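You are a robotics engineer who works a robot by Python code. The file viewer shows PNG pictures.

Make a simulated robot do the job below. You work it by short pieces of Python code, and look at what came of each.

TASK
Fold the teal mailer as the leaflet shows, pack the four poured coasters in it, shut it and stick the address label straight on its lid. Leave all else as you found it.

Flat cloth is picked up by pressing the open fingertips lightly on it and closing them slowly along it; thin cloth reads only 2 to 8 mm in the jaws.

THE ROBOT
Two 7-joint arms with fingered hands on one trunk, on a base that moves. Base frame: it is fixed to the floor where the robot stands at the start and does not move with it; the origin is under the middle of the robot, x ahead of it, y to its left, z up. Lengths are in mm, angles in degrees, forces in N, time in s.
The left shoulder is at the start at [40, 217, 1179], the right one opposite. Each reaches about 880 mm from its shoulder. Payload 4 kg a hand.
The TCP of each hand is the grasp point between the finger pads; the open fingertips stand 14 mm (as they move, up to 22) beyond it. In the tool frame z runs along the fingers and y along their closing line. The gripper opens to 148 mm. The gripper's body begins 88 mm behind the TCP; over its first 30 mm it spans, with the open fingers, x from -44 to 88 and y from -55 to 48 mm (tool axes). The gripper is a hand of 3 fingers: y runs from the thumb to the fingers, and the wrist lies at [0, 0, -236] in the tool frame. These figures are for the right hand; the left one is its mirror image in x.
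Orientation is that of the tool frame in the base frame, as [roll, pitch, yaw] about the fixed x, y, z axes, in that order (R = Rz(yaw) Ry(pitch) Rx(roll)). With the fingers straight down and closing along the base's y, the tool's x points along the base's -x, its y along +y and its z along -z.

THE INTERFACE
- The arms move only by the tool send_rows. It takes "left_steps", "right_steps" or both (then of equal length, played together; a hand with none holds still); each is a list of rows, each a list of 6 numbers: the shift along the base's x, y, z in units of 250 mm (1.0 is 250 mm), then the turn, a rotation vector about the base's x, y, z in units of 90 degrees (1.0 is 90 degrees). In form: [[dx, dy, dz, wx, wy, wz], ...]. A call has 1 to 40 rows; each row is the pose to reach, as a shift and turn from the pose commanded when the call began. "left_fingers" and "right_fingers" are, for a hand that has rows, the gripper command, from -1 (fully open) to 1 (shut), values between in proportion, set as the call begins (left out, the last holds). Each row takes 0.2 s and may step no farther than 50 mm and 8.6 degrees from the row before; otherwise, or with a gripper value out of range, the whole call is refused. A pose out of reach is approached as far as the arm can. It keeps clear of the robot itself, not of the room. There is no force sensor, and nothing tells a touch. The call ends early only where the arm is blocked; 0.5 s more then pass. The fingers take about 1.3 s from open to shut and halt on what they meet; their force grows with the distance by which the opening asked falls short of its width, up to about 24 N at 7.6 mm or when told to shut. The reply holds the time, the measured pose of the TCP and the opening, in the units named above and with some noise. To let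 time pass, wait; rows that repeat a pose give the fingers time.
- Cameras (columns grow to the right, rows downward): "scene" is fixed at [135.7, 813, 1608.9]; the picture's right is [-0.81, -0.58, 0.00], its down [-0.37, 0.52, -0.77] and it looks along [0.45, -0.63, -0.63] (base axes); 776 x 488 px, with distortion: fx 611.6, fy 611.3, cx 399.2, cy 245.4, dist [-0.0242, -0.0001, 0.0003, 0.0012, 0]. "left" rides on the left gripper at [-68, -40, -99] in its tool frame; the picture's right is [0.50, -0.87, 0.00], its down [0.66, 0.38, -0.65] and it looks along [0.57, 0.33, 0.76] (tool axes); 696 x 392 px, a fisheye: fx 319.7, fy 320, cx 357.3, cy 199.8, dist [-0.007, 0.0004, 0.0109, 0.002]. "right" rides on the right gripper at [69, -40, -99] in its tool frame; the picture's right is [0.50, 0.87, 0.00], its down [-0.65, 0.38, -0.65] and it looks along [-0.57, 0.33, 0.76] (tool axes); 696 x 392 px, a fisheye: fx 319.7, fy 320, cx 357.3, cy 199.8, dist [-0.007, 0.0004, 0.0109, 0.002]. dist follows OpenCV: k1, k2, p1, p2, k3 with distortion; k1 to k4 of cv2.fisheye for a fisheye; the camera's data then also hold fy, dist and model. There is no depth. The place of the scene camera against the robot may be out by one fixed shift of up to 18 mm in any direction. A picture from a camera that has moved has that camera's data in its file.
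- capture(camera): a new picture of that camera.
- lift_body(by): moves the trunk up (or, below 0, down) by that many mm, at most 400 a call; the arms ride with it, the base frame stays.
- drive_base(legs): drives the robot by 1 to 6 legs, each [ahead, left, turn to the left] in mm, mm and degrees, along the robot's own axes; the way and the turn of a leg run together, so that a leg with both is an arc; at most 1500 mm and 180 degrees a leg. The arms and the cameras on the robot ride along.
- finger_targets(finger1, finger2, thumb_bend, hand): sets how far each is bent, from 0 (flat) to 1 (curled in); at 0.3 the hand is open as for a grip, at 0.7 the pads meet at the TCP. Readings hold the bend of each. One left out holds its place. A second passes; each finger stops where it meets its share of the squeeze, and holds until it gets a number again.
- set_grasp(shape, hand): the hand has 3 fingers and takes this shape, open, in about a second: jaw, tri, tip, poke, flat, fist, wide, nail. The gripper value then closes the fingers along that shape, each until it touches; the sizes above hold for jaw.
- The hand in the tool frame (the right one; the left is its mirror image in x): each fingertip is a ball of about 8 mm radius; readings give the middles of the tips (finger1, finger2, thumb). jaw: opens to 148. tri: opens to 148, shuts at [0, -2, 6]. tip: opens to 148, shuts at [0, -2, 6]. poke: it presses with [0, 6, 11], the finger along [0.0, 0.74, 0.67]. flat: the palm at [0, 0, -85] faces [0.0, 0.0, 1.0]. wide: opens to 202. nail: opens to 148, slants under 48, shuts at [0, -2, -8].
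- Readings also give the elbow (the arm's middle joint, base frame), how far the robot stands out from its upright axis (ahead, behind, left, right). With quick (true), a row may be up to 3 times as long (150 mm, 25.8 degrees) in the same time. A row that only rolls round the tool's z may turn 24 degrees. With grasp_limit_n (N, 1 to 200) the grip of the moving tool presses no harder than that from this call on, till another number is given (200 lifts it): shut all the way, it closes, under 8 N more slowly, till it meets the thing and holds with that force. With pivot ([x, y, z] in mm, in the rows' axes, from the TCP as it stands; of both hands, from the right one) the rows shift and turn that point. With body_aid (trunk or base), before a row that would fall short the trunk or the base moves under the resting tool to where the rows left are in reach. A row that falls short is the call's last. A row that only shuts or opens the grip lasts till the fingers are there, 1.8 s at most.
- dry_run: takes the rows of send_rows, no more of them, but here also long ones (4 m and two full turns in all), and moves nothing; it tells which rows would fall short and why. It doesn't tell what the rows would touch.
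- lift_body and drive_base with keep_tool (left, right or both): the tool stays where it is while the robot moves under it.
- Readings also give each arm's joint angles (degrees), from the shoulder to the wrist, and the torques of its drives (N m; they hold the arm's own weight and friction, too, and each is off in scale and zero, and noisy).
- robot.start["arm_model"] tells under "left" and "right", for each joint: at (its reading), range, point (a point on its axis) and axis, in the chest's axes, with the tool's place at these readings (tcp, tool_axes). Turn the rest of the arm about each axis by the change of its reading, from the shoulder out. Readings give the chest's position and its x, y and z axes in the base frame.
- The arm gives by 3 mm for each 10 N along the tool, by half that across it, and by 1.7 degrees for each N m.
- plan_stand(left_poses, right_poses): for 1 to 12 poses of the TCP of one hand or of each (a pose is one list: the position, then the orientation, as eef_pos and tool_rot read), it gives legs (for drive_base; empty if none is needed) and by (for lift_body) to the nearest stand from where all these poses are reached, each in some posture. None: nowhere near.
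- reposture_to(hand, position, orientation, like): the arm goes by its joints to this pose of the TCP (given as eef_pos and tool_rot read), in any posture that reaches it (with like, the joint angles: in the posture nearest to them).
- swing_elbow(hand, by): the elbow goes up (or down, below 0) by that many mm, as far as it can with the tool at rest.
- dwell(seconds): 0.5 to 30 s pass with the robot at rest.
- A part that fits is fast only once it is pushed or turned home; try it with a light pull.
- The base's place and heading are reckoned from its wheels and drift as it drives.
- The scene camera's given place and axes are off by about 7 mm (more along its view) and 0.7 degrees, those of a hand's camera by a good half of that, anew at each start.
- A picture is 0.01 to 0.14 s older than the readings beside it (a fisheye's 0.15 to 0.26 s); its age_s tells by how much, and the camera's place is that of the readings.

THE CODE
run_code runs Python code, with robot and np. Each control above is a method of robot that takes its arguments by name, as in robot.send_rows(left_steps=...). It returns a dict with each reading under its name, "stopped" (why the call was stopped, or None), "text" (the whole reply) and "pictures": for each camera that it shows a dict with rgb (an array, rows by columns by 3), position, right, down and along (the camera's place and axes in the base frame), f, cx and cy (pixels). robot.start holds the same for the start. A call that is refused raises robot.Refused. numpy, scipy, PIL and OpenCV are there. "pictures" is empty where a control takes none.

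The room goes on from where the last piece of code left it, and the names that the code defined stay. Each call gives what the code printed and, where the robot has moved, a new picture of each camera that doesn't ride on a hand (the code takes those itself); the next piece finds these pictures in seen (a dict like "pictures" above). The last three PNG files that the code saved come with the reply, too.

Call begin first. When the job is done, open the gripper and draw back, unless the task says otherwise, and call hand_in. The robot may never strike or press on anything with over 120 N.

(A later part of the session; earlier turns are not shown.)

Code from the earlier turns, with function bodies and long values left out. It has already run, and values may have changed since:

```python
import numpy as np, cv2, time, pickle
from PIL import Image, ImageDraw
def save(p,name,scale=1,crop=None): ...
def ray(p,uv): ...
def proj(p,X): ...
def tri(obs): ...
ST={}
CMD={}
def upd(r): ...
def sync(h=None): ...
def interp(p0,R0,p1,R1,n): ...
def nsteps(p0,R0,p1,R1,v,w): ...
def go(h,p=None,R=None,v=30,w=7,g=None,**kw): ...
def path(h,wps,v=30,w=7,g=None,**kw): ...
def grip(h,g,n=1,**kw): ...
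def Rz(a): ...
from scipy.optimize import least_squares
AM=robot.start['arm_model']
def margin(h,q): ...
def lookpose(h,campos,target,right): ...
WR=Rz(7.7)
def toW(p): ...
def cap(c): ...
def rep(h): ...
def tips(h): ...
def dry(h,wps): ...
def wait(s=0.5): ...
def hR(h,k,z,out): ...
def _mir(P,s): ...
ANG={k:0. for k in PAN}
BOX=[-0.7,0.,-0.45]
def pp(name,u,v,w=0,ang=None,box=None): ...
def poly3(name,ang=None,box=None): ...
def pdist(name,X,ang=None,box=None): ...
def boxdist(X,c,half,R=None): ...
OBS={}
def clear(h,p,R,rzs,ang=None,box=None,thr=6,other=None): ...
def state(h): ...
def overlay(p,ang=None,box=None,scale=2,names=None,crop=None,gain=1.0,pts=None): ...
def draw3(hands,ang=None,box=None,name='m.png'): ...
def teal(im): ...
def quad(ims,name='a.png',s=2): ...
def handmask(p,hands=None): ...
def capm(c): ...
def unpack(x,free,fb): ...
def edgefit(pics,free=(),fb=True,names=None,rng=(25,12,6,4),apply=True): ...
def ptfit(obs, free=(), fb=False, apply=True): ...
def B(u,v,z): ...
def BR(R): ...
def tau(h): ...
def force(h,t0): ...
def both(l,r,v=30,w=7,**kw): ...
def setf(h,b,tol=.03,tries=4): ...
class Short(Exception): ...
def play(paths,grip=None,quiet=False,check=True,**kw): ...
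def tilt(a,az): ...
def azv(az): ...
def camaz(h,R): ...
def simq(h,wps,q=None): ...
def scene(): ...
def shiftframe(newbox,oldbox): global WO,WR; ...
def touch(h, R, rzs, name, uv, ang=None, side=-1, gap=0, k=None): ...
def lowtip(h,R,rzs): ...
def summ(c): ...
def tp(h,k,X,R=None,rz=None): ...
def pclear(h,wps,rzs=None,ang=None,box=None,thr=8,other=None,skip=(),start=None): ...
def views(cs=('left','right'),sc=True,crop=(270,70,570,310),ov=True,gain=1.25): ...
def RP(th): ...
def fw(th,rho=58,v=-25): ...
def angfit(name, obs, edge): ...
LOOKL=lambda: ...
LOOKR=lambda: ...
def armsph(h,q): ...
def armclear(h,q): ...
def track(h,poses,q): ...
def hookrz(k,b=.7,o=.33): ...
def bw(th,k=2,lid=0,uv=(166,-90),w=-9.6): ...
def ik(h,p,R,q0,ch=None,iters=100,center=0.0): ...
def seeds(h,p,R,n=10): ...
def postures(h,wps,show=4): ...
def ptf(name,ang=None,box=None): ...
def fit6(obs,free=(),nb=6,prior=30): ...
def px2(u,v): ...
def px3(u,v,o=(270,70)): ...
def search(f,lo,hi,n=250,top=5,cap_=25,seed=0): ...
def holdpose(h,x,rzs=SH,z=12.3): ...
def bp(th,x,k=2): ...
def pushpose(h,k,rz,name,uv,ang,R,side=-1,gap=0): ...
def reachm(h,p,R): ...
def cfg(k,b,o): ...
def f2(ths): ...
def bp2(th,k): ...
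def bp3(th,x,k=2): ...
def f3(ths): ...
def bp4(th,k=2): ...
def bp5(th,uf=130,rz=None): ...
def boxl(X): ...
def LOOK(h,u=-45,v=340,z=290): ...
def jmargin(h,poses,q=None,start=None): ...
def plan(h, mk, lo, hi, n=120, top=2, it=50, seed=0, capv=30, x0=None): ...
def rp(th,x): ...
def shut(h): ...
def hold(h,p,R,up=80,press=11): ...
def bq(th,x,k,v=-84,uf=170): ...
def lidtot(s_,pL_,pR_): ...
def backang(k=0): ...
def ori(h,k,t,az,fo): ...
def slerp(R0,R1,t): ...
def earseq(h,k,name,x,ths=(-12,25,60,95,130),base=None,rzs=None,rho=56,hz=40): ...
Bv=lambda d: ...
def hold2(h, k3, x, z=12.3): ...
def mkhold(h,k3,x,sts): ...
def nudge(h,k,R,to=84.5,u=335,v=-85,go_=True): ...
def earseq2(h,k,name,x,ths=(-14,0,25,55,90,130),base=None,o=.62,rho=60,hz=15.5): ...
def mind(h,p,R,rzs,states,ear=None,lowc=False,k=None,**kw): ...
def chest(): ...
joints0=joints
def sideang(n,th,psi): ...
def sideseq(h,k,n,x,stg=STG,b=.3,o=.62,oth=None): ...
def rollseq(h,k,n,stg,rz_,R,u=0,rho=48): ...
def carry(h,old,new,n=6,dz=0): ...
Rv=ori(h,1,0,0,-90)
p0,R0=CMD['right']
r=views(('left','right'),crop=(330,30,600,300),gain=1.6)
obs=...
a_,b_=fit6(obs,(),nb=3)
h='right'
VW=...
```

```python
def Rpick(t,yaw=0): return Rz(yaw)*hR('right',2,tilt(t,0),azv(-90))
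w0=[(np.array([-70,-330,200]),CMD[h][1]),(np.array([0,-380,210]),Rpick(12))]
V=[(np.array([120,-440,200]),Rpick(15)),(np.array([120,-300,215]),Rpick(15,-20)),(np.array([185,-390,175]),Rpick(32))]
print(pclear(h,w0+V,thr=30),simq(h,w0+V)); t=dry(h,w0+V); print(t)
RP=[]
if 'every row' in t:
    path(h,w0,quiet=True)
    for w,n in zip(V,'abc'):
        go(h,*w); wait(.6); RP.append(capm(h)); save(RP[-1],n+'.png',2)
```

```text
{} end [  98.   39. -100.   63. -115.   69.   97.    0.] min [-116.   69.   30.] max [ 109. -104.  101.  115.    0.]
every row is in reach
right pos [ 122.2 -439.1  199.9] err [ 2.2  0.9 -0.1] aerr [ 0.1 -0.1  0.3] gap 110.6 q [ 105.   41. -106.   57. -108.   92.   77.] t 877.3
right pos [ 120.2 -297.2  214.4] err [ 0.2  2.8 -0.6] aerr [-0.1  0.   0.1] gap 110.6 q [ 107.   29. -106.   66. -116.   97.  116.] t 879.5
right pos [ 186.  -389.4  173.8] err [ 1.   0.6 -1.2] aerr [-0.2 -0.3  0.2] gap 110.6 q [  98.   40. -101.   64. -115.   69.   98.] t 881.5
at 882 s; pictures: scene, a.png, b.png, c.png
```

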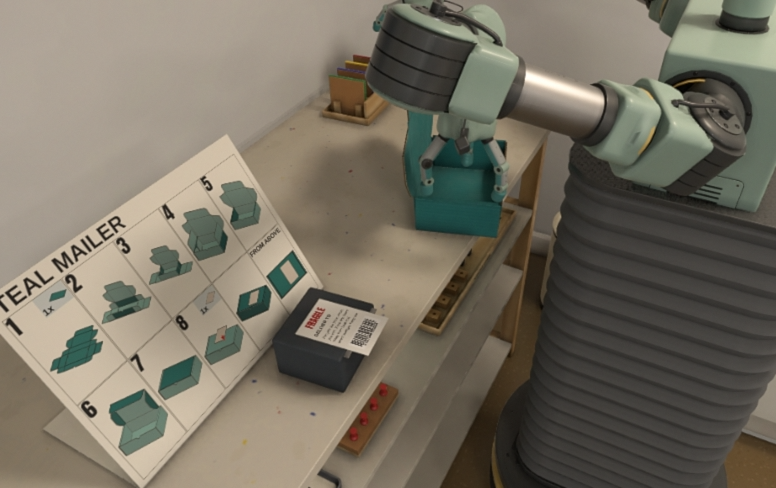

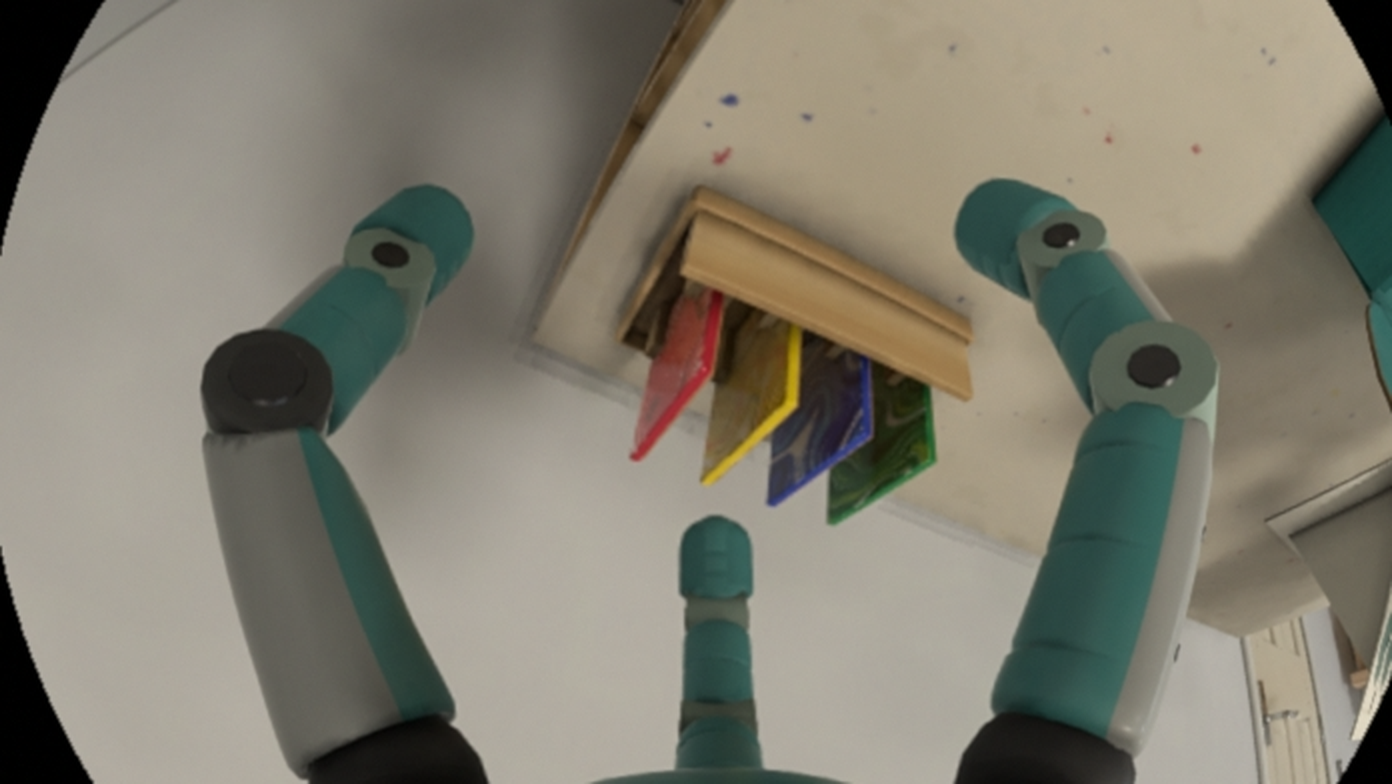

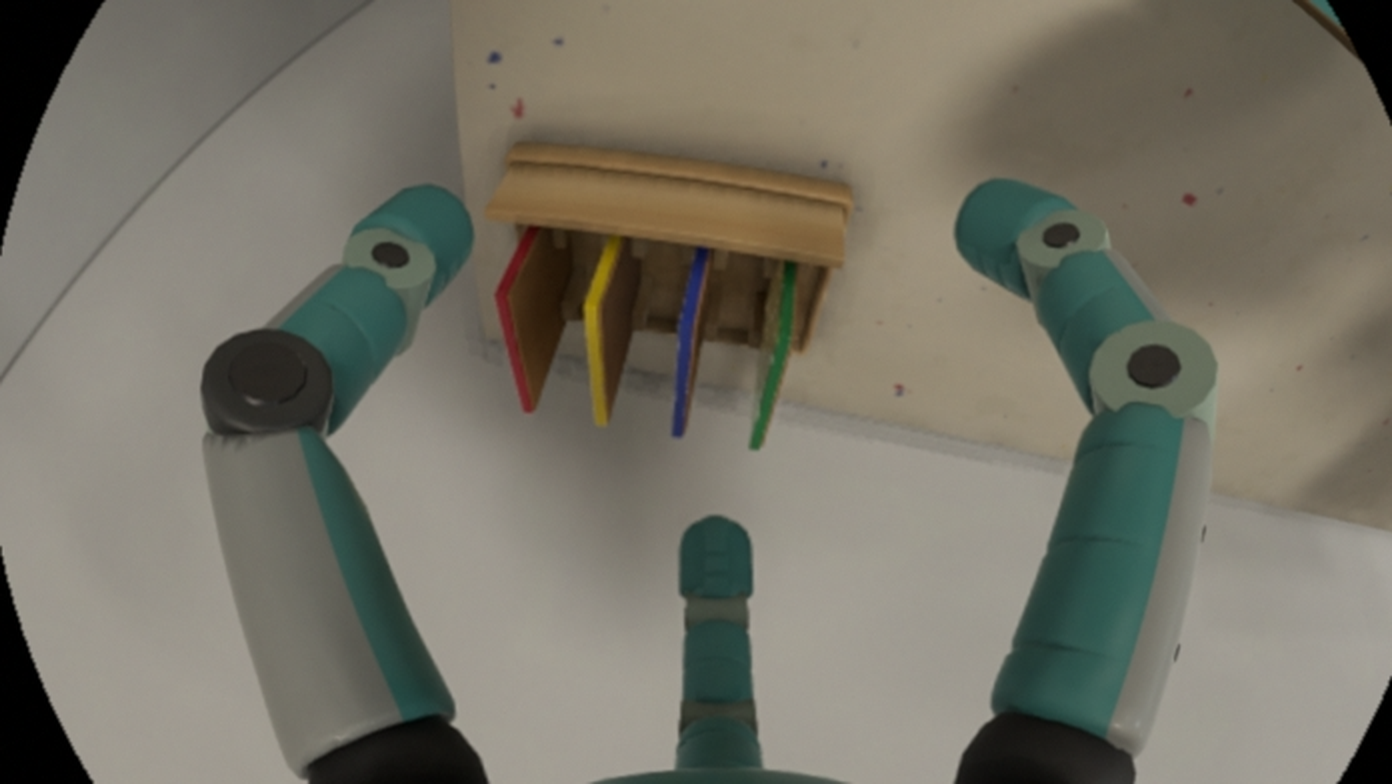

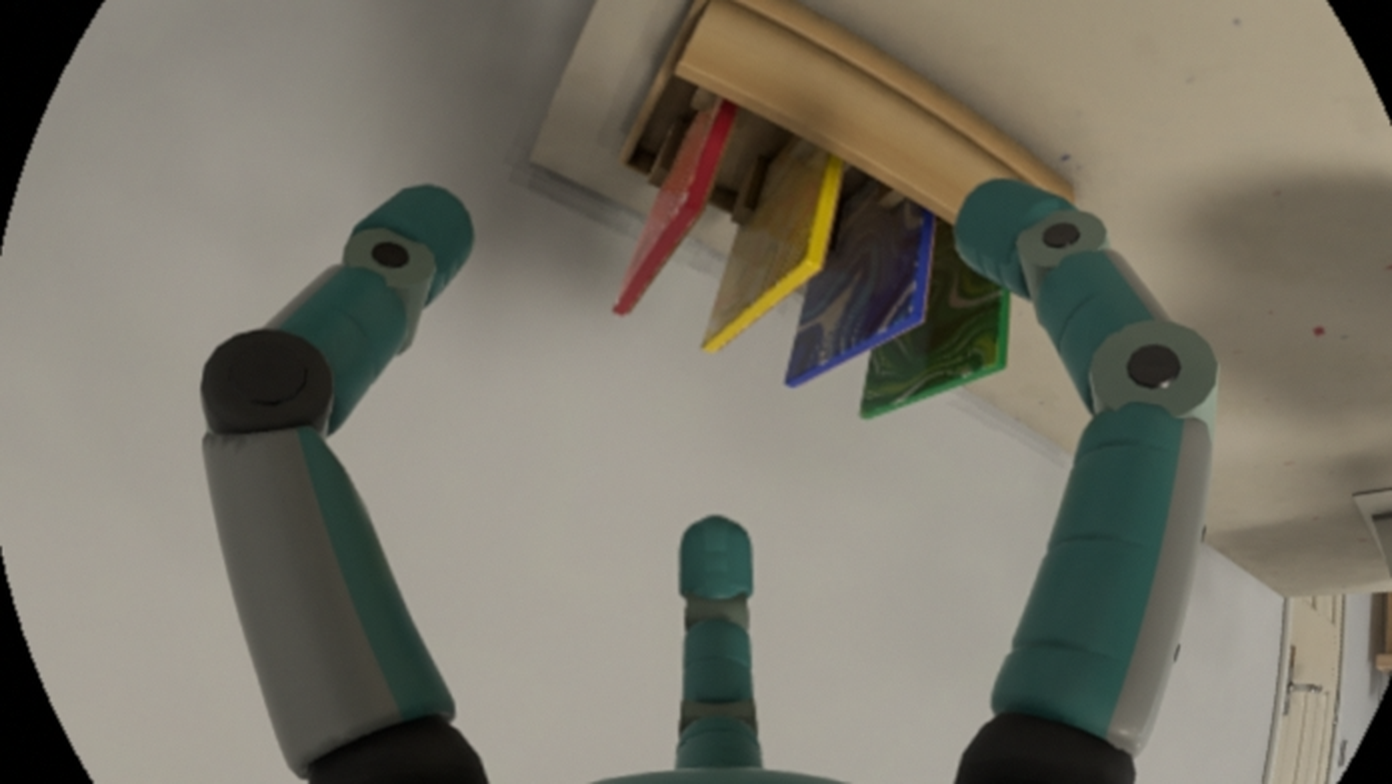

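```python
pts={'redF':[(707,371),(503,296),(697,203)],'redB':[(635,458),(529,409),(620,313)],
'yelF':[(791,404),(593,306),(815,263)],'yelB':[(707,482),(602,423),(709,350)],
'bluF':[(867,436),(688,322),(918,317)],'bluB':[(772,503),(678,434),(791,385)],
'grnF':[(931,458),(783,344),(1002,364)],'grnB':[(832,522),(755,447),(865,416)],
'railR':[(683,273),(487,214),(676,71)],'railL':[(970,398),(843,265),None],'baseFR':[(699,186),(515,145),None],'baseFL':[(971,323),(851,188),None]}
P3={}
for k,v in pts.items():
    X,e=tri([(p,px2(*uv)) for p,uv in zip(RP,v) if uv]); P3[k]=X; print(k,X,e)
for c in ('red','yel','blu','grn'): d=P3[c+'B']-P3[c+'F']; print(c,np.linalg.norm(d),np.degrees(np.arctan2(d[1],d[0])))
# front edge lean: points on the front edges where they vanish behind the rail
for c,v in dict(red=[(717,295),(529,232),(730,105)],yel=[(795,329),(613,241),(836,161)],blu=[(866,360),(702,252),(929,216)],grn=[(928,387),(791,265),None]).items():
    N=[]
    for p,uv,uf in zip(RP,v,pts[c+'F']):
        if uv: N.append(np.cross(ray(p,px2(*uv))[0],ray(p,px2(*uf))[0]))
    N=np.array([n/np.linalg.norm(n) for n in N]); d=np.linalg.svd(N)[2][-1]; d*=np.sign(d[2]); print(c,'up dir',(d*100).round(1))
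```

```text
redF [ 235.7 -391.9  101.2] [0.5, 0.5, 0.9]
redB [ 330.5 -386.7  101.7] [0.9, 0.9, 1.4]
yelF [ 232.3 -348.1  101.7] [0.8, 0.5, 0.8]
yelB [ 327.1 -342.3  102.3] [0.9, 0.1, 0.9]
bluF [ 229.  -304.4  102.8] [0.8, 0.1, 0.7]
bluB [ 324.  -298.6  102. ] [1.0, 0.5, 1.2]
grnF [ 227.2 -260.9  102.4] [1.9, 2.5, 1.7]
grnB [ 321.7 -254.4  101.7] [0.9, 0.1, 0.9]
railR [ 226.5 -416.1   59.2] [0.7, 1.6, 0.9]
railL [ 215.3 -236.5   56.8] [0.4, 0.4]
baseFR [ 219.3 -421.2    1.7] [0.5, 0.5]
baseFL [ 207.2 -233.3    1.1] [0.1, 0.1]
red 94.95126379441757 3.1483141393598655
yel 95.02282899043547 3.5345508657497025
blu 95.21873281036453 3.4812243997924908
grn 94.72422253185975 3.958066220178831
red up dir [ 3.6  4.  99.9]
yel up dir [ 3.1  2.8 99.9]
blu up dir [  1.2   0.9 100. ]
grn up dir [ 3.4 -1.6 99.9]
at 882 s; pictures: none, as the robot has not moved
```

```python
HYP=None
def chest():
    c,C=toW(ST['chest position']), WR.inv().as_matrix()@np.array(ST['chest axes'],float).T
    if HYP is not None: return np.array(HYP[:3],float),Rz(HYP[3]).as_matrix()
    return c,C
joints=joints0
c_,C_=chest(); print(c_,np.degrees(np.arctan2(C_[1,0],C_[0,0])),{k:ST[k] for k in ST if 'stand' in k or 'base' in k})
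CY=3.6
CT={c:(P3[c+'F']+P3[c+'B'])/2+[0,0.8,0] for c in ('red','yel','blu','grn')}
def Rplace(al,hd=90): return BR(hR('right',2,tilt(90-al,hd),[0,0,1]))
oldbox=list(BOX)
for hy,bx in (((-505,-100,330,38),(-60,-20,0)),((-505,-90,330,30),(-60,-20,0)),((-505,-90,330,30),(-60,20,-15))):
    HYP=hy; BOX[:]=bx; print(hy,bx)
    Rp=Rpick(8,CY); pp0=CT['red']+[0,0,-11]
    print(' reach',[round(reachm('right',CT[c]+[0,0,-11],Rp)) for c in CT])
    q=ik('right',pp0,Rp,np.array([100,40,-105,50,-110,90,60.]))
    print(' pick',q[0].round(0),q[1])
    Rvp=Rplace(90)
    wps=[(pp0,Rp),(pp0+[-10,0,85],Rp),(np.array([40,-390,185]),Rp),(np.array([-40,-370,185]),Rz(90)*Rpick(0)),(B(0,-280,185),Rvp),(B(0,-150,170),Rplace(50)),(B(0,-20,90),Rplace(42)),(B(0,-5,25),Rplace(42))]
    qq=q[0]
    for w0,w1 in zip(wps,wps[1:]):
        Q,E=track('right',interp(*w0,*w1,nsteps(*w0,*w1,40,10)),qq); qq=Q[-1]; print('  ',qq.round(0),round(E,1),round(min(margin('right',x) for x in Q)),min(armclear('right',x) for x in Q))
HYP=None; BOX[:]=oldbox
print(np.array(AM['right']['range']))
```

```text
[-538.2  -41.1  344.7] -0.5947477079259751 {'stands out': [796.0, 276.0, 500.0, 498.0]}
(-505, -100, 330, 38) (-60, -20, 0)
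 reach [610, 598, 589, 585]
 pick [  99.   72. -108.   49. -110.   92.   74.] 0.0024763195089687893
<string>:31: RuntimeWarning: invalid value encountered in divide
numpy/linalg/_linalg.py:2431: RuntimeWarning: invalid value encountered in det
  r = _umath_linalg.det(a, signature=signature)
Traceback (most recent call last):
  File "code180", line 18, in <module>
    Rvp=Rplace(90)
  File "code180", line 10, in Rplace
    def Rplace(al,hd=90): return BR(hR('right',2,tilt(90-al,hd),[0,0,1]))
                                    ~~^^^^^^^^^^^^^^^^^^^^^^^^^^^^^^^^^^
numpy.linalg.LinAlgError: SVD did not converge
at 882 s; pictures: none, as the robot has not moved
```

```python
HYP=None; BOX[:]=oldbox
def Rplace(al,hd=90): return BR(hR('right',2,tilt(90-al,hd),azv(hd)+[0,0,1]))
try:
  for hy,bx in (((-505,-100,330,38),(-60,-20,0)),((-505,-90,330,30),(-60,-20,0)),((-505,-90,330,30),(-50,20,-15))):
    HYP=hy; BOX[:]=bx; print(hy,bx)
    Rp=Rpick(8,CY); pp0=CT['red']+[0,0,-11]
    print(' reach',[round(reachm('right',CT[c]+[0,0,-11],Rp)) for c in CT])
    q=ik('right',pp0,Rp,np.array([100,40,-105,50,-110,90,60.]))
    print(' pick',q[0].round(0),q[1])
    Rvp=Rplace(90)
    for sg in (1,-1):
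      wps=[(pp0,Rp),(pp0+[-10,0,85],Rp),(np.array([100,-390,185]),Rp),(np.array([0,-370,185]),Rz(90*sg)*Rpick(0)),(B(0,-280,185),Rvp),(B(0,-150,170),Rplace(50)),(B(0,-20,90),Rplace(42)),(B(0,-5,25),Rplace(42))]
      qq=q[0]; print('  sg',sg)
      for w0,w1 in zip(wps,wps[1:]):
        Q,E=track('right',interp(*w0,*w1,nsteps(*w0,*w1,40,10)),qq); qq=Q[-1]; print('  ',qq.round(0),round(E,1),round(min(margin('right',x) for x in Q)),round(min(armclear('right',x) for x in Q)[0]))
        if E>5: break
finally:
    HYP=None; BOX[:]=oldbox
print(np.array(AM['right']['range']).ravel())
```

```text
(-505, -100, 330, 38) (-60, -20, 0)
 reach [610, 598, 589, 585]
 pick [  99.   72. -108.   49. -110.   92.   74.] 0.0024763195089687893
  sg 1
   [ 114.   73. -111.   52. -121.  107.   68.] 0.0 36 113
   [ 129.  100. -106.  105. -148.  138.   76.] 0.0 16 154
   [ 110.  104.  -87.  121. -141.  147.   -2.] 0.0 16 237
   [ 105.   99.  -81.  137. -126.  137.  -63.] 0.0 7 254
   [ 117.  106. -106.  139.  -96.   76.  -41.] 0.1 5 232
   [ 107.   81. -130.  138. -124.   30.    6.] 0.3 4 193
   [  89.   75. -124.  133. -148.   23.   28.] 0.0 8 128
  sg -1
   [ 114.   73. -111.   52. -121.  107.   68.] 0.0 36 113
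   [ 129.  100. -106.  105. -148.  138.   76.] 0.0 16 154
   [ 129.  104. -101.  121. -157.  163.  164.] 0.3 1 225
   [ 130.  105. -102.  121. -156.  163.  171.] 14.2 1 223
(-505, -90, 330, 30) (-60, -20, 0)
 reach [630, 619, 611, 607]
 pick [  95.   57. -106.   37. -107.   92.   67.] 0.042054826702379124
  sg 1
   [ 108.   58. -111.   40. -113.  103.   65.] 0.0 36 113
   [ 127.   88. -113.  101. -133.  121.   87.] 0.2 31 155
   [ 128.   93. -109.  117. -136.  139.    2.] 0.0 25 269
   [ 128.   88. -108.  133. -122.  130.  -60.] 0.0 11 269
   [ 121.   94. -115.  135.  -92.   68.  -41.] 0.1 9 262
   [ 103.   70. -125.  133. -117.   26.    3.] 0.3 8 193
   [  87.   65. -119.  128. -136.   22.   16.] 0.2 13 128
  sg -1
   [ 108.   58. -111.   40. -113.  103.   65.] 0.0 36 113
   [ 127.   88. -113.  101. -133.  121.   87.] 0.2 31 155
   [ 169.   96. -146.  116. -147.  152.  171.] 8.2 1 247
(-505, -90, 330, 30) (-50, 20, -15)
 reach [630, 619, 611, 607]
 pick [  95.   57. -106.   37. -107.   92.   67.] 0.042054826702379124
  sg 1
   [ 108.   58. -111.   40. -113.  103.   65.] 0.0 36 113
   [ 127.   88. -113.  101. -133.  121.   87.] 0.2 31 155
   [ 128.   93. -109.  117. -136.  139.    2.] 0.0 25 269
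   [ 122.   80. -102.  143. -110.  121.  -22.] 9.6 1 270
  sg -1
   [ 108.   58. -111.   40. -113.  103.   65.] 0.0 36 113
   [ 127.   88. -113.  101. -133.  121.   87.] 0.2 31 155
   [ 169.   96. -146.  116. -147.  152.  171.] 8.2 1 247
[ -66.  170.  -23.  147. -147.  147.    2.  144. -164.  164. -164.  164. -172.  172.]
at 882 s; pictures: none, as the robot has not moved
```

```python
h='left'; Rv=ori(h,1,0,0,-90)
go('right',np.array([60,-420,230]),Rpick(15))
go(h,B(0,114,115),Rv,g=.3,quiet=True); go(h,B(0,117,50),Rv,v=15,quiet=True); grip(h,1,n=6,grasp_limit_n=14); print(boxl(tips(h)).ravel())
new=[-5,20,-2.5]
W=carry(h,list(BOX),new,n=8,dz=1.5); print(simq(h,W)); path(h,W,v=12,w=3); wait(.5); BOX[:]=new; BOX[2]=0
grip(h,.3,n=5,quiet=True,grasp_limit_n=200); wait(.5); go(h,CMD[h][0]+[0,0,75],None,v=15); go(h,B(-30,190,180),ori(h,1,0,0,-90),g=-.5)
wait(.5); r=views(('left','right'),crop=(270,60,560,300),gain=1.4)
```

```text
right pos [  62.4 -419.4  228.3] err [ 2.4  0.6 -1.7] aerr [ 0.1 -0.3  0.2] gap 110.6 q [ 113.   49. -108.   79. -111.   95.   89.] t 883.8
left pos [-154.9   59.3   48.1] err [ 1.7  0.  -1.9] aerr [-0.   0.1  0.3] gap 10.8 q [ 102.   27. -117.  123.  109.  -79.  -15.] t 889.8
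[ -1.2 120.9  43.8   3.7 101.5  42.9  10.2 121.4  43.9]
end [  95.   32. -110.   89.  120.  -87.  -71.    0.] min [111. -87. -71.] max [120. 120. -80. -23.   0.]
left pos [  0.3 136.9  48.7] err [ 0.2 -0.  -1.3] aerr [0.1 0.4 0. ] gap 10.0 q [  95.   32. -109.   89.  120.  -88.  -70.] t 893.5
left pos [  2.2 136.9 125.3] err [2.1 0.  0.3] aerr [0.2 0.5 0.2] gap 52.5 q [ 103.   32. -108.   90.  129.  -94.  -69.] t 898.5
left pos [-32.8 209.7 180.1] err [ 2.2 -0.3  0.1] aerr [0.1 0.3 0.1] gap 107.0 q [ 111.   44. -109.   98.  136. -101.  -67.] t 900.4
at 901 s; pictures: scene, a.png, b.png, c.png
```

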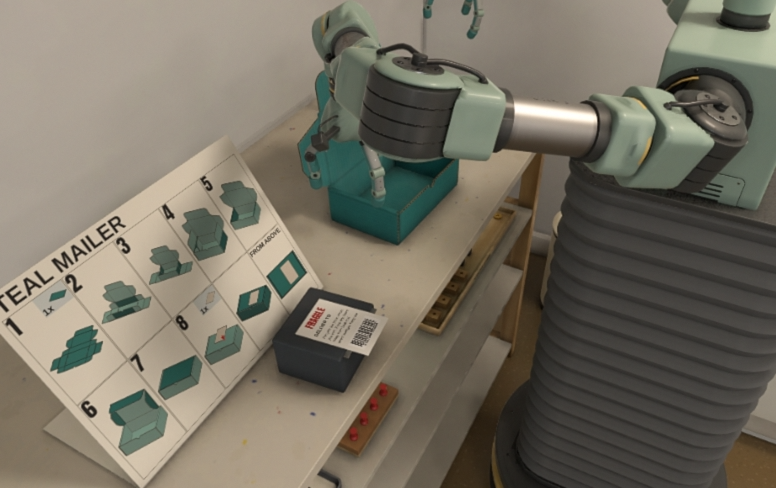

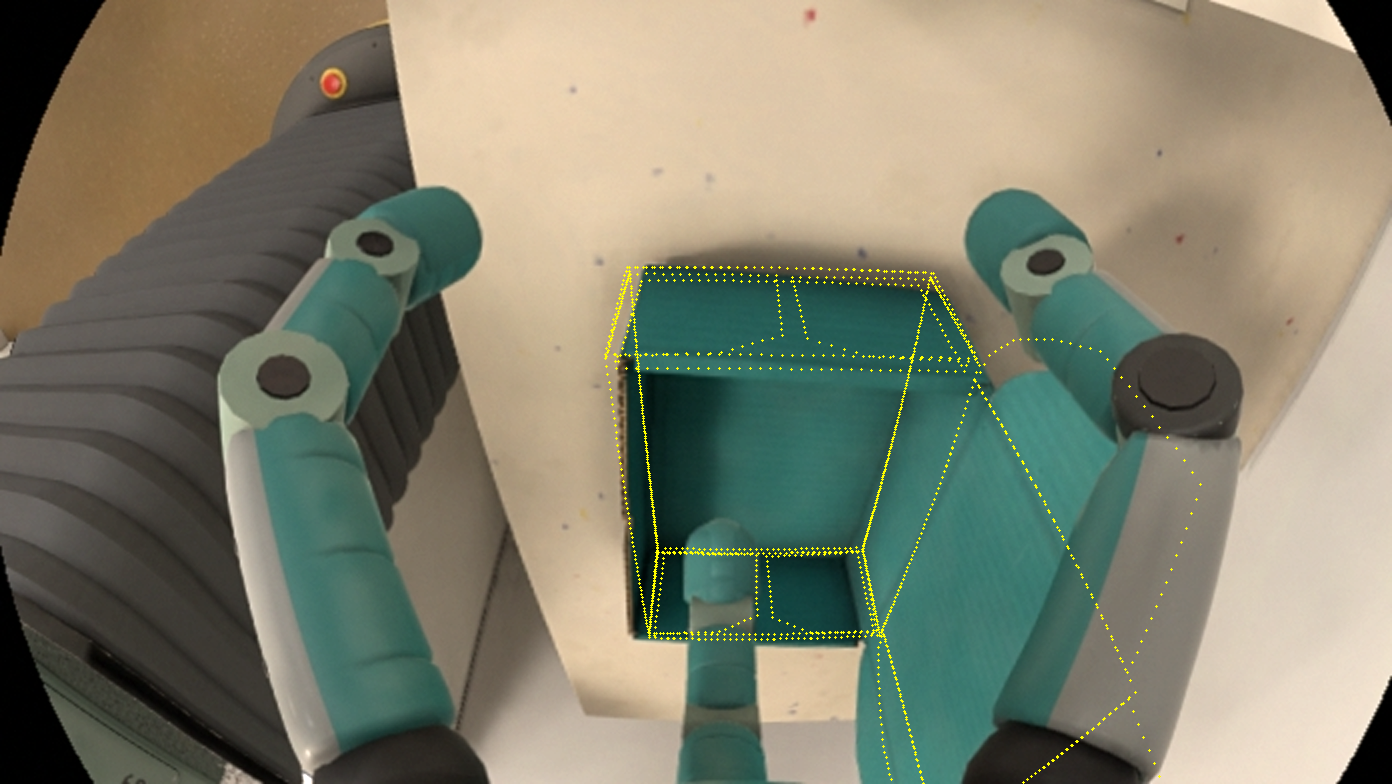

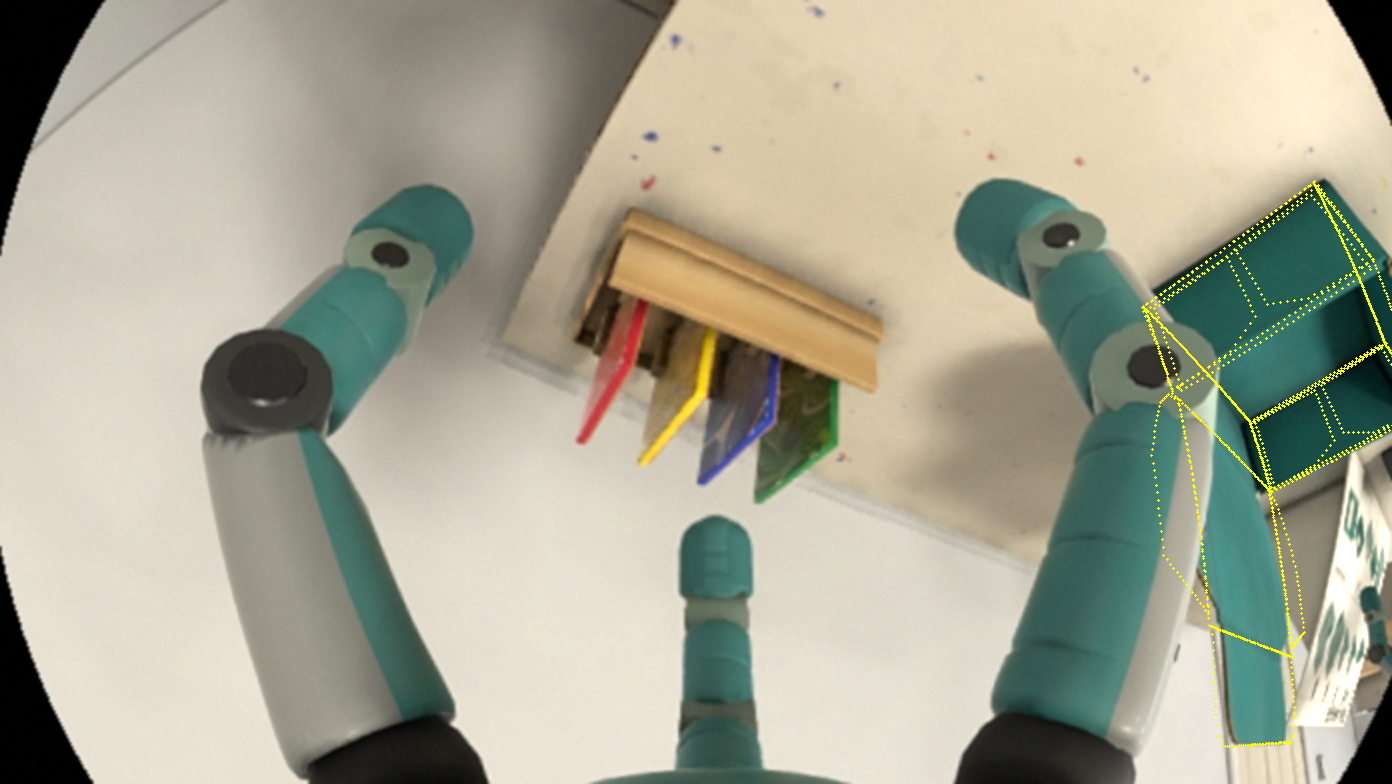

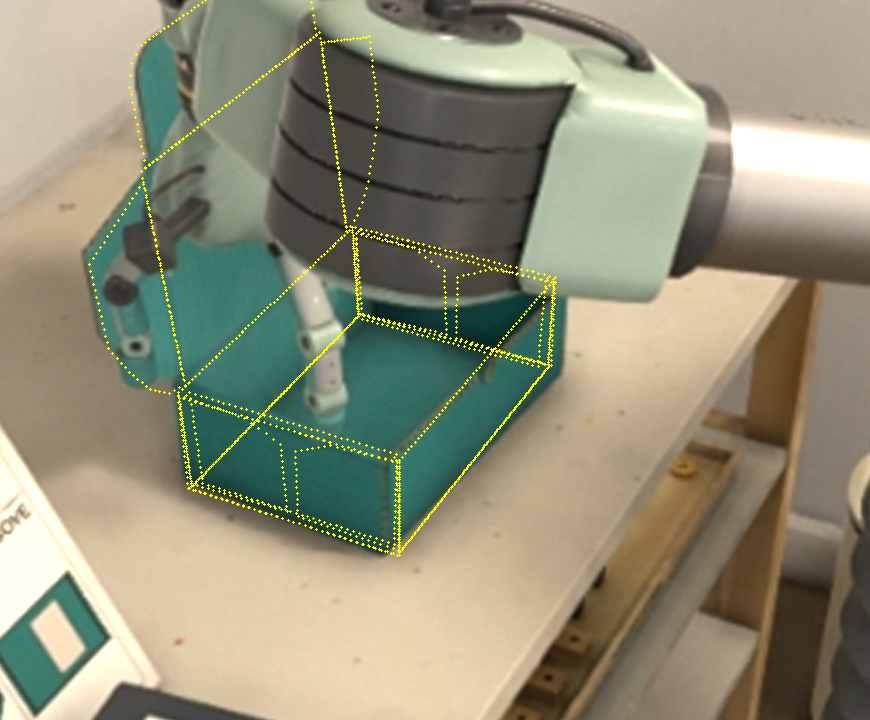

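```python
o3=(270,60)
obs=[(r['left'],px2(643,265),'floor',(-76.3,118.5)),(r['left'],px2(936,290),'floor',(76.3,118.5)),(r['left'],px2(633,637),'front',(-149,-117)),(r['scene'],px3(394,553,o3),'floor',(-77,118.5)),(r['scene'],px3(188,484,o3),'floor',(77,118.5)),(r['scene'],px3(563,372,o3),'floor',(-77,-118.5)),(r['right'],px2(1324,180),'floor',(-77,-118.5))]
a_,b_=fit6(obs,(),nb=3); BOX[:]=b_
go('left',np.array([-220,250,200]),None)
before=capm('right'); s0=scene()
r_=upd(robot.drive_base(legs=[[30,-55,0],[0,0,38]],keep_tool='right')); print(r_['stopped'],r_['text'][:200])
c_,C_=chest(); print(c_,np.degrees(np.arctan2(C_[1,0],C_[0,0]))); rep('right'); sync(); wait(.5)
r=views(('right',),crop=(270,30,600,300),gain=1.3)
overlay(r['right'],pts=np.array(list(P3.values())),gain=1.2).save('a.png')
```

```text
box [-7.1 15.1 -3.8] {} res [-1.   0.1  0.7 -0.6  0.6 -0.4 -1.8  0.1  0.2 -2.   0.  -1.2  0.5 -3.8]
left pos [-218.2  252.   200. ] err [1.8 2.  0. ] aerr [0.  0.1 0.1] gap 107.0 q [ 128.   66. -114.  137.  141. -105.  -49.] t 902.9
None time_s: 910.4
left_eef_pos: [281.2, 232.9, 1059.3]
left_tool_rot: [179.7, 0.2, -14.3]
left_finger_gap: 107.0
left_shape: jaw
left_bend: [0.4, 0.4, 0.42]
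left_fingertips: [[-55.2, 31.5, 5.6], [55.1, 32
[-512.6  -95.7  342.9] 36.57737272758418
right pos [  57.4 -428.7  230.9] err [-2.6 -8.7  0.9] aerr [ 0.1 -0.1 -0.5] gap 110.6 q [ 129.  106.  -93.  114. -161.  152.   67.] t 910.4
at 911 s; pictures: scene, c.png, a.png
```

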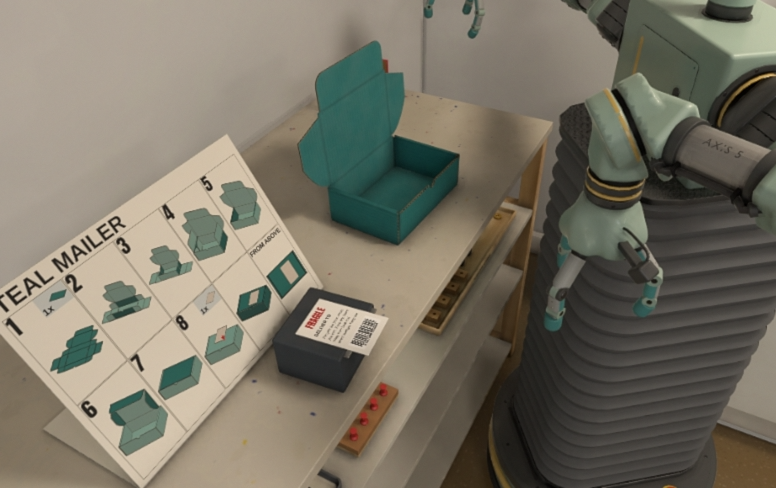

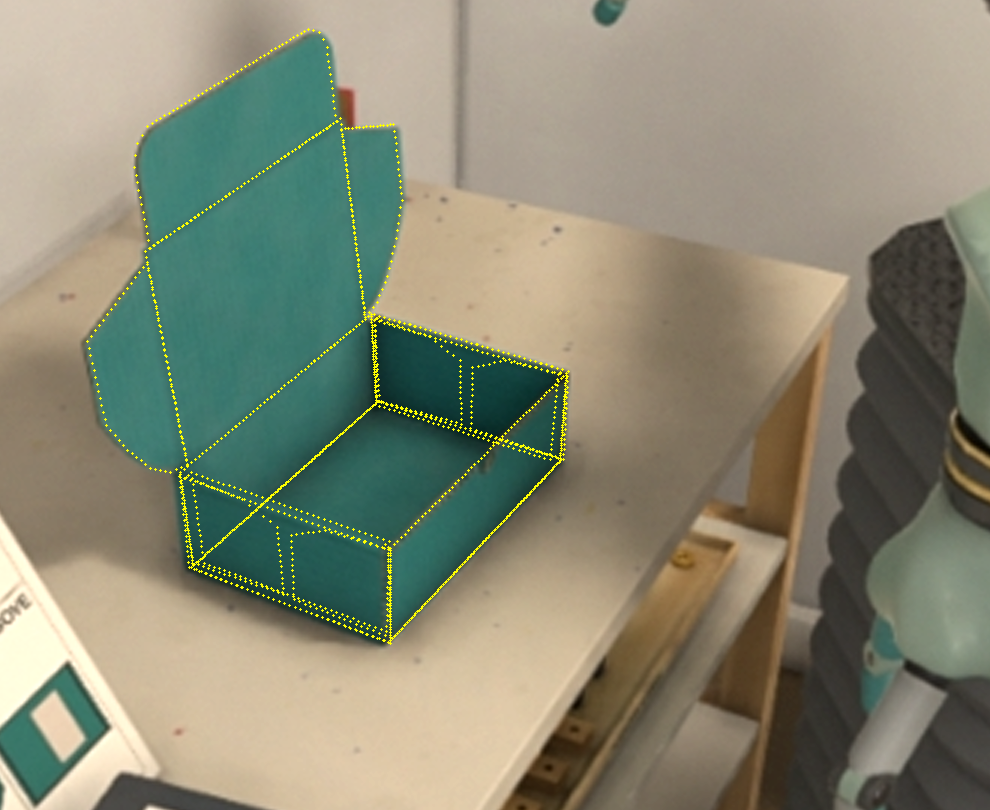

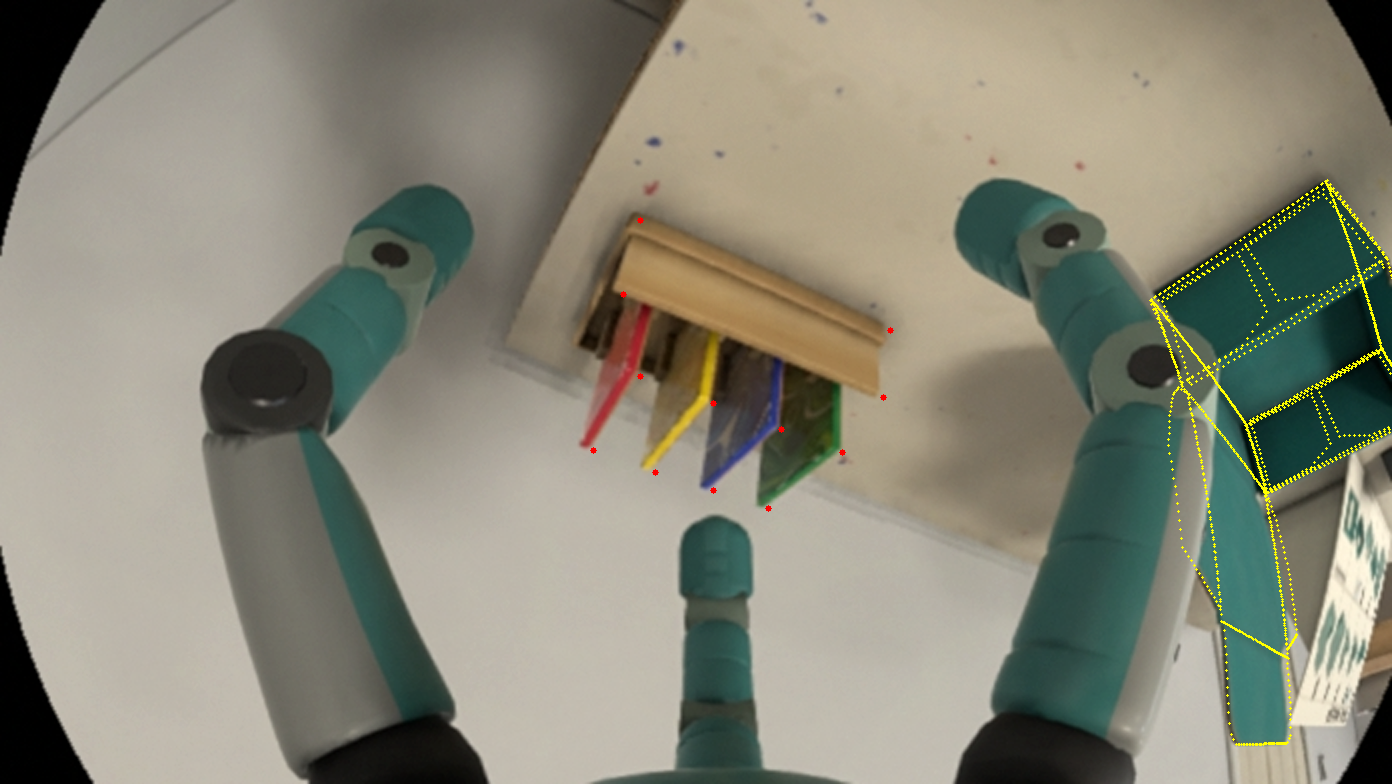

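```python
SC0={k:s0[k] for k in ('position','right','down','along','pos0','R0')}
def scene():
    p=cap('scene'); p.update(SC0); return p
h='right'
V=[(np.array([190,-420,185]),Rpick(12,CY)),(np.array([215,-330,180]),Rpick(10,-10))]
print(simq(h,V),dry(h,V))
RP=[]
for w,n in zip(V,'ab'):
    go(h,*w); wait(.6); RP.append(capm(h)); overlay(RP[-1],pts=np.array(list(P3.values())),names=[]).save(n+'.png')
```

```text
end [ 129.   75. -129.   78. -119.  101.  106.    0.] min [-157.  101.   69.] max [ 106. -119.  144.  106.    0.] every row is in reach
right pos [ 190.  -420.   184.1] err [-0.  -0.  -0.9] aerr [-0.  -0.  -0.2] gap 110.6 q [ 120.   90. -105.   82. -135.  114.   76.] t 912.7
right pos [ 215.6 -329.   179.2] err [ 0.6  1.  -0.8] aerr [-0.1  0.   0. ] gap 110.6 q [ 112.   78. -105.   80. -130.  110.  102.] t 915.2
at 916 s; pictures: scene, a.png, b.png
```

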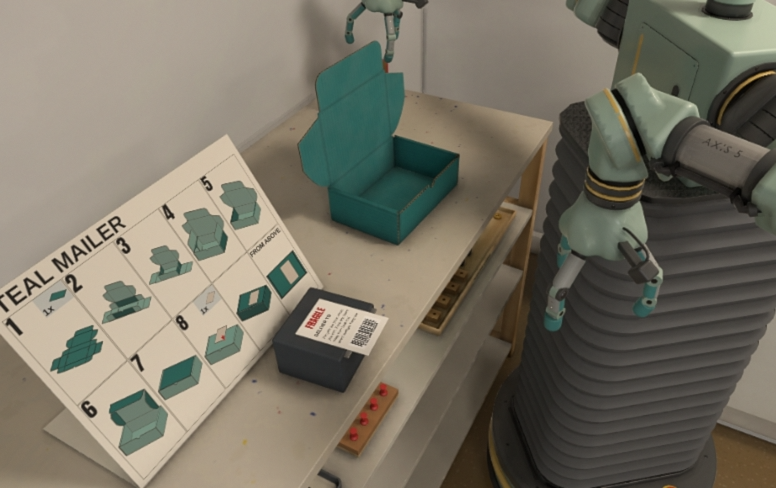

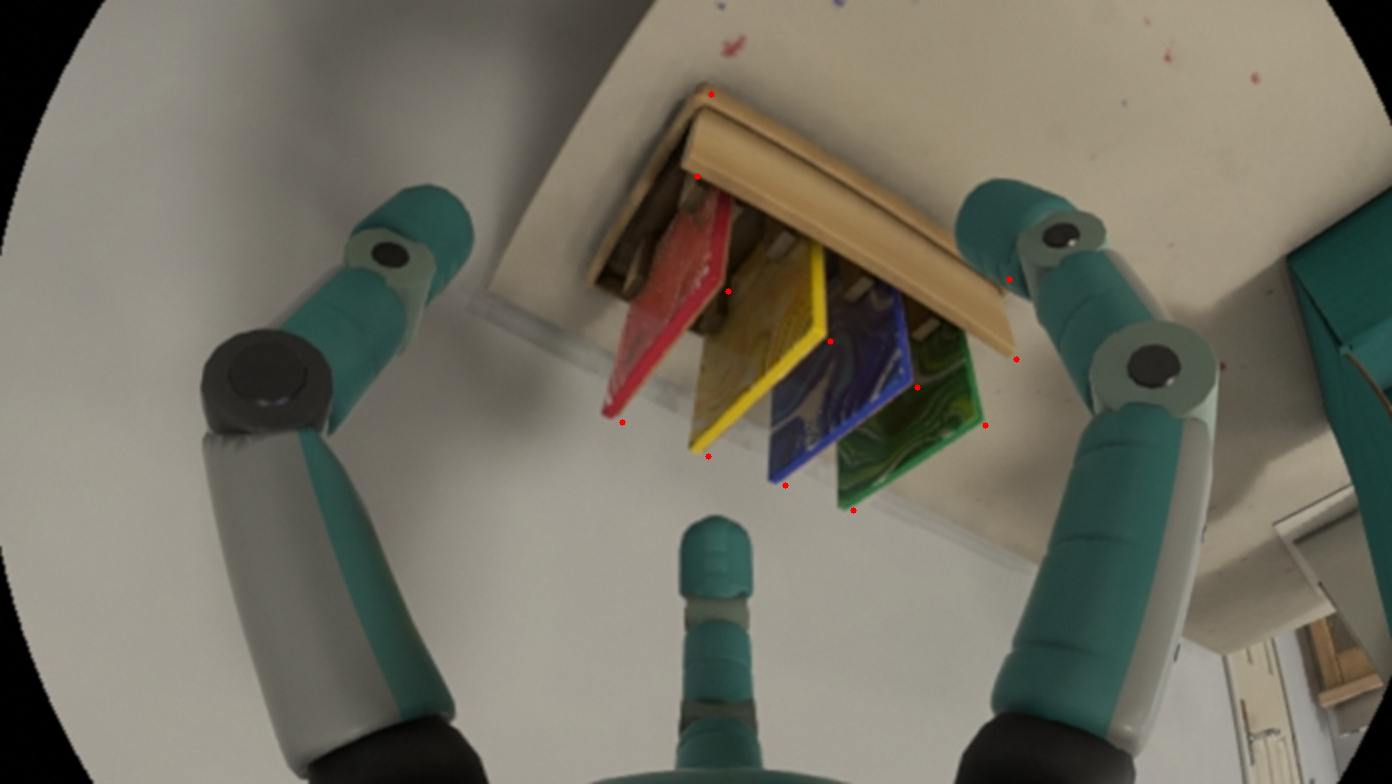

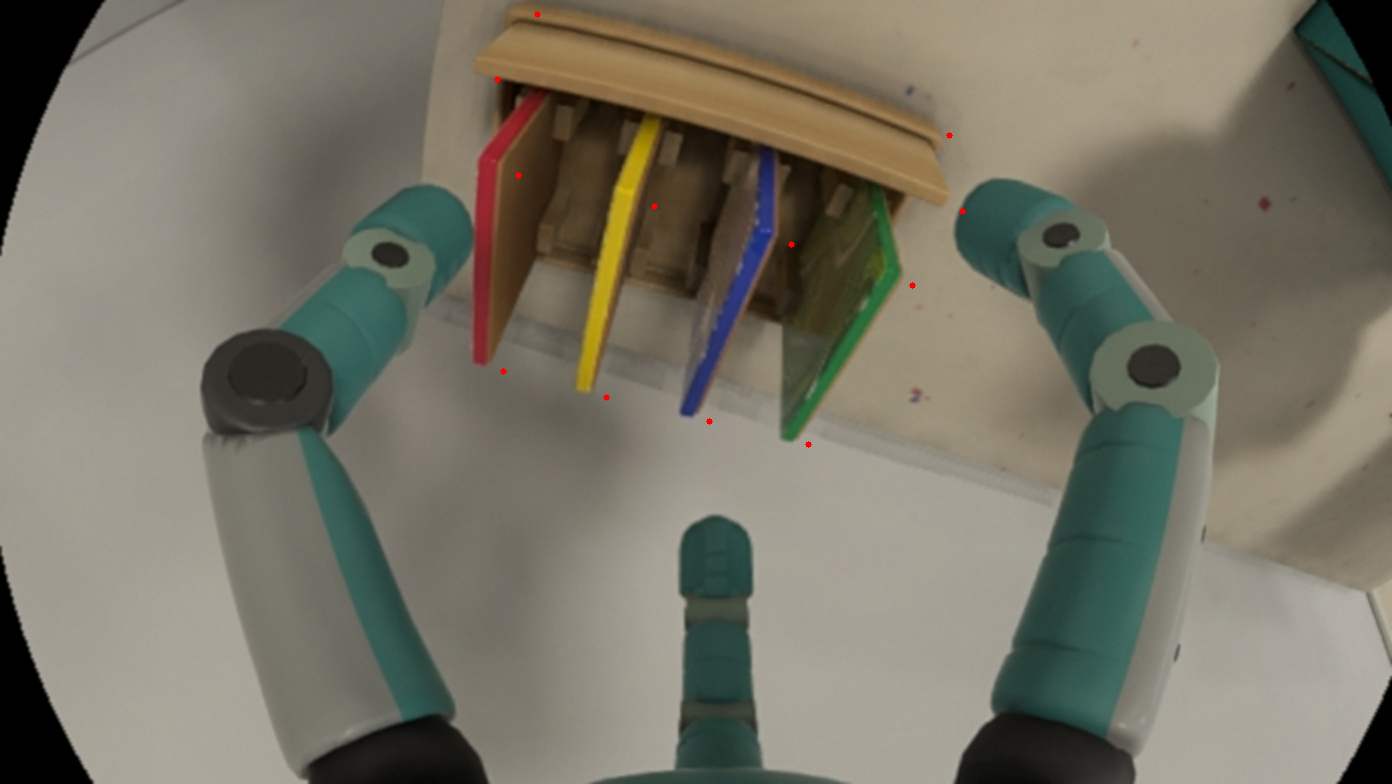

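```python
pts={'redF':[(718,278),(490,159)],'redB':[(608,414),(481,362)],'yelF':[(819,332),(625,190)],'yelB':[(695,451),(585,389)],'bluF':[(906,381),(765,229)],'bluB':[(774,481),(688,414)],'grnF':[(979,418),(893,271)],'grnB':[(843,507),(789,439)],'railR':[(681,165),(475,71)],'railL':[(1016,355),(947,204)]}
N3={}
for k,v in pts.items():
    X,e=tri([(p,px2(*uv)) for p,uv in zip(RP,v)]); N3[k]=X; print(k,X,X-P3[k],e)
obsr=[(p,px2(*uv),P3[k]) for k,v in pts.items() for p,uv in zip(RP,v)]+[(RP[0],px2(1287,256),pp('floor',77,-118.5)),(RP[1],px2(1296,33),pp('floor',77,-118.5)),(r['right'],px2(1327,181),pp('floor',-77,-118.5))]
def regfit(obsr):
    f=lambda x:np.concatenate([proj(p,Rz(x[2]).apply(X)+[x[0],x[1],0])[0]-uv for p,uv,X in obsr])
    s=least_squares(f,[0,0,0],loss='soft_l1'); print(s.x,np.abs(s.fun).mean(),s.fun[-6:]); return s.x
x=regfit(obsr)
```

```text
redF [ 229.  -400.3  106.5] [-6.8 -8.4  5.3] [0.1, 0.1]
redB [ 325.6 -396.   104.2] [-4.9 -9.3  2.4] [0.2, 0.2]
yelF [ 226.8 -358.2  106.9] [ -5.5 -10.1   5.2] [0.4, 0.4]
yelB [ 323.  -351.9  105.1] [-4.1 -9.6  2.8] [0.4, 0.4]
bluF [ 224.8 -315.2  107.3] [ -4.2 -10.9   4.5] [0.8, 0.8]
bluB [ 318.8 -309.4  106.1] [ -5.2 -10.8   4.1] [0.3, 0.3]
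grnF [ 222.8 -271.6  105.9] [ -4.3 -10.7   3.4] [0.2, 0.2]
grnB [ 317.7 -265.3  105.1] [ -4.  -10.9   3.4] [0.1, 0.1]
railR [ 224.1 -424.4   61.8] [-2.4 -8.3  2.6] [0.3, 0.3]
railL [ 210.  -248.6   65.8] [ -5.3 -12.2   9. ] [0.9, 0.9]
[ 3.4 -4.3 -0.9] 1.2702553635424971 [-0.9 -0.9 -1.3 -1.8 -2.4 -1.3]
at 916 s; pictures: none, as the robot has not moved
```

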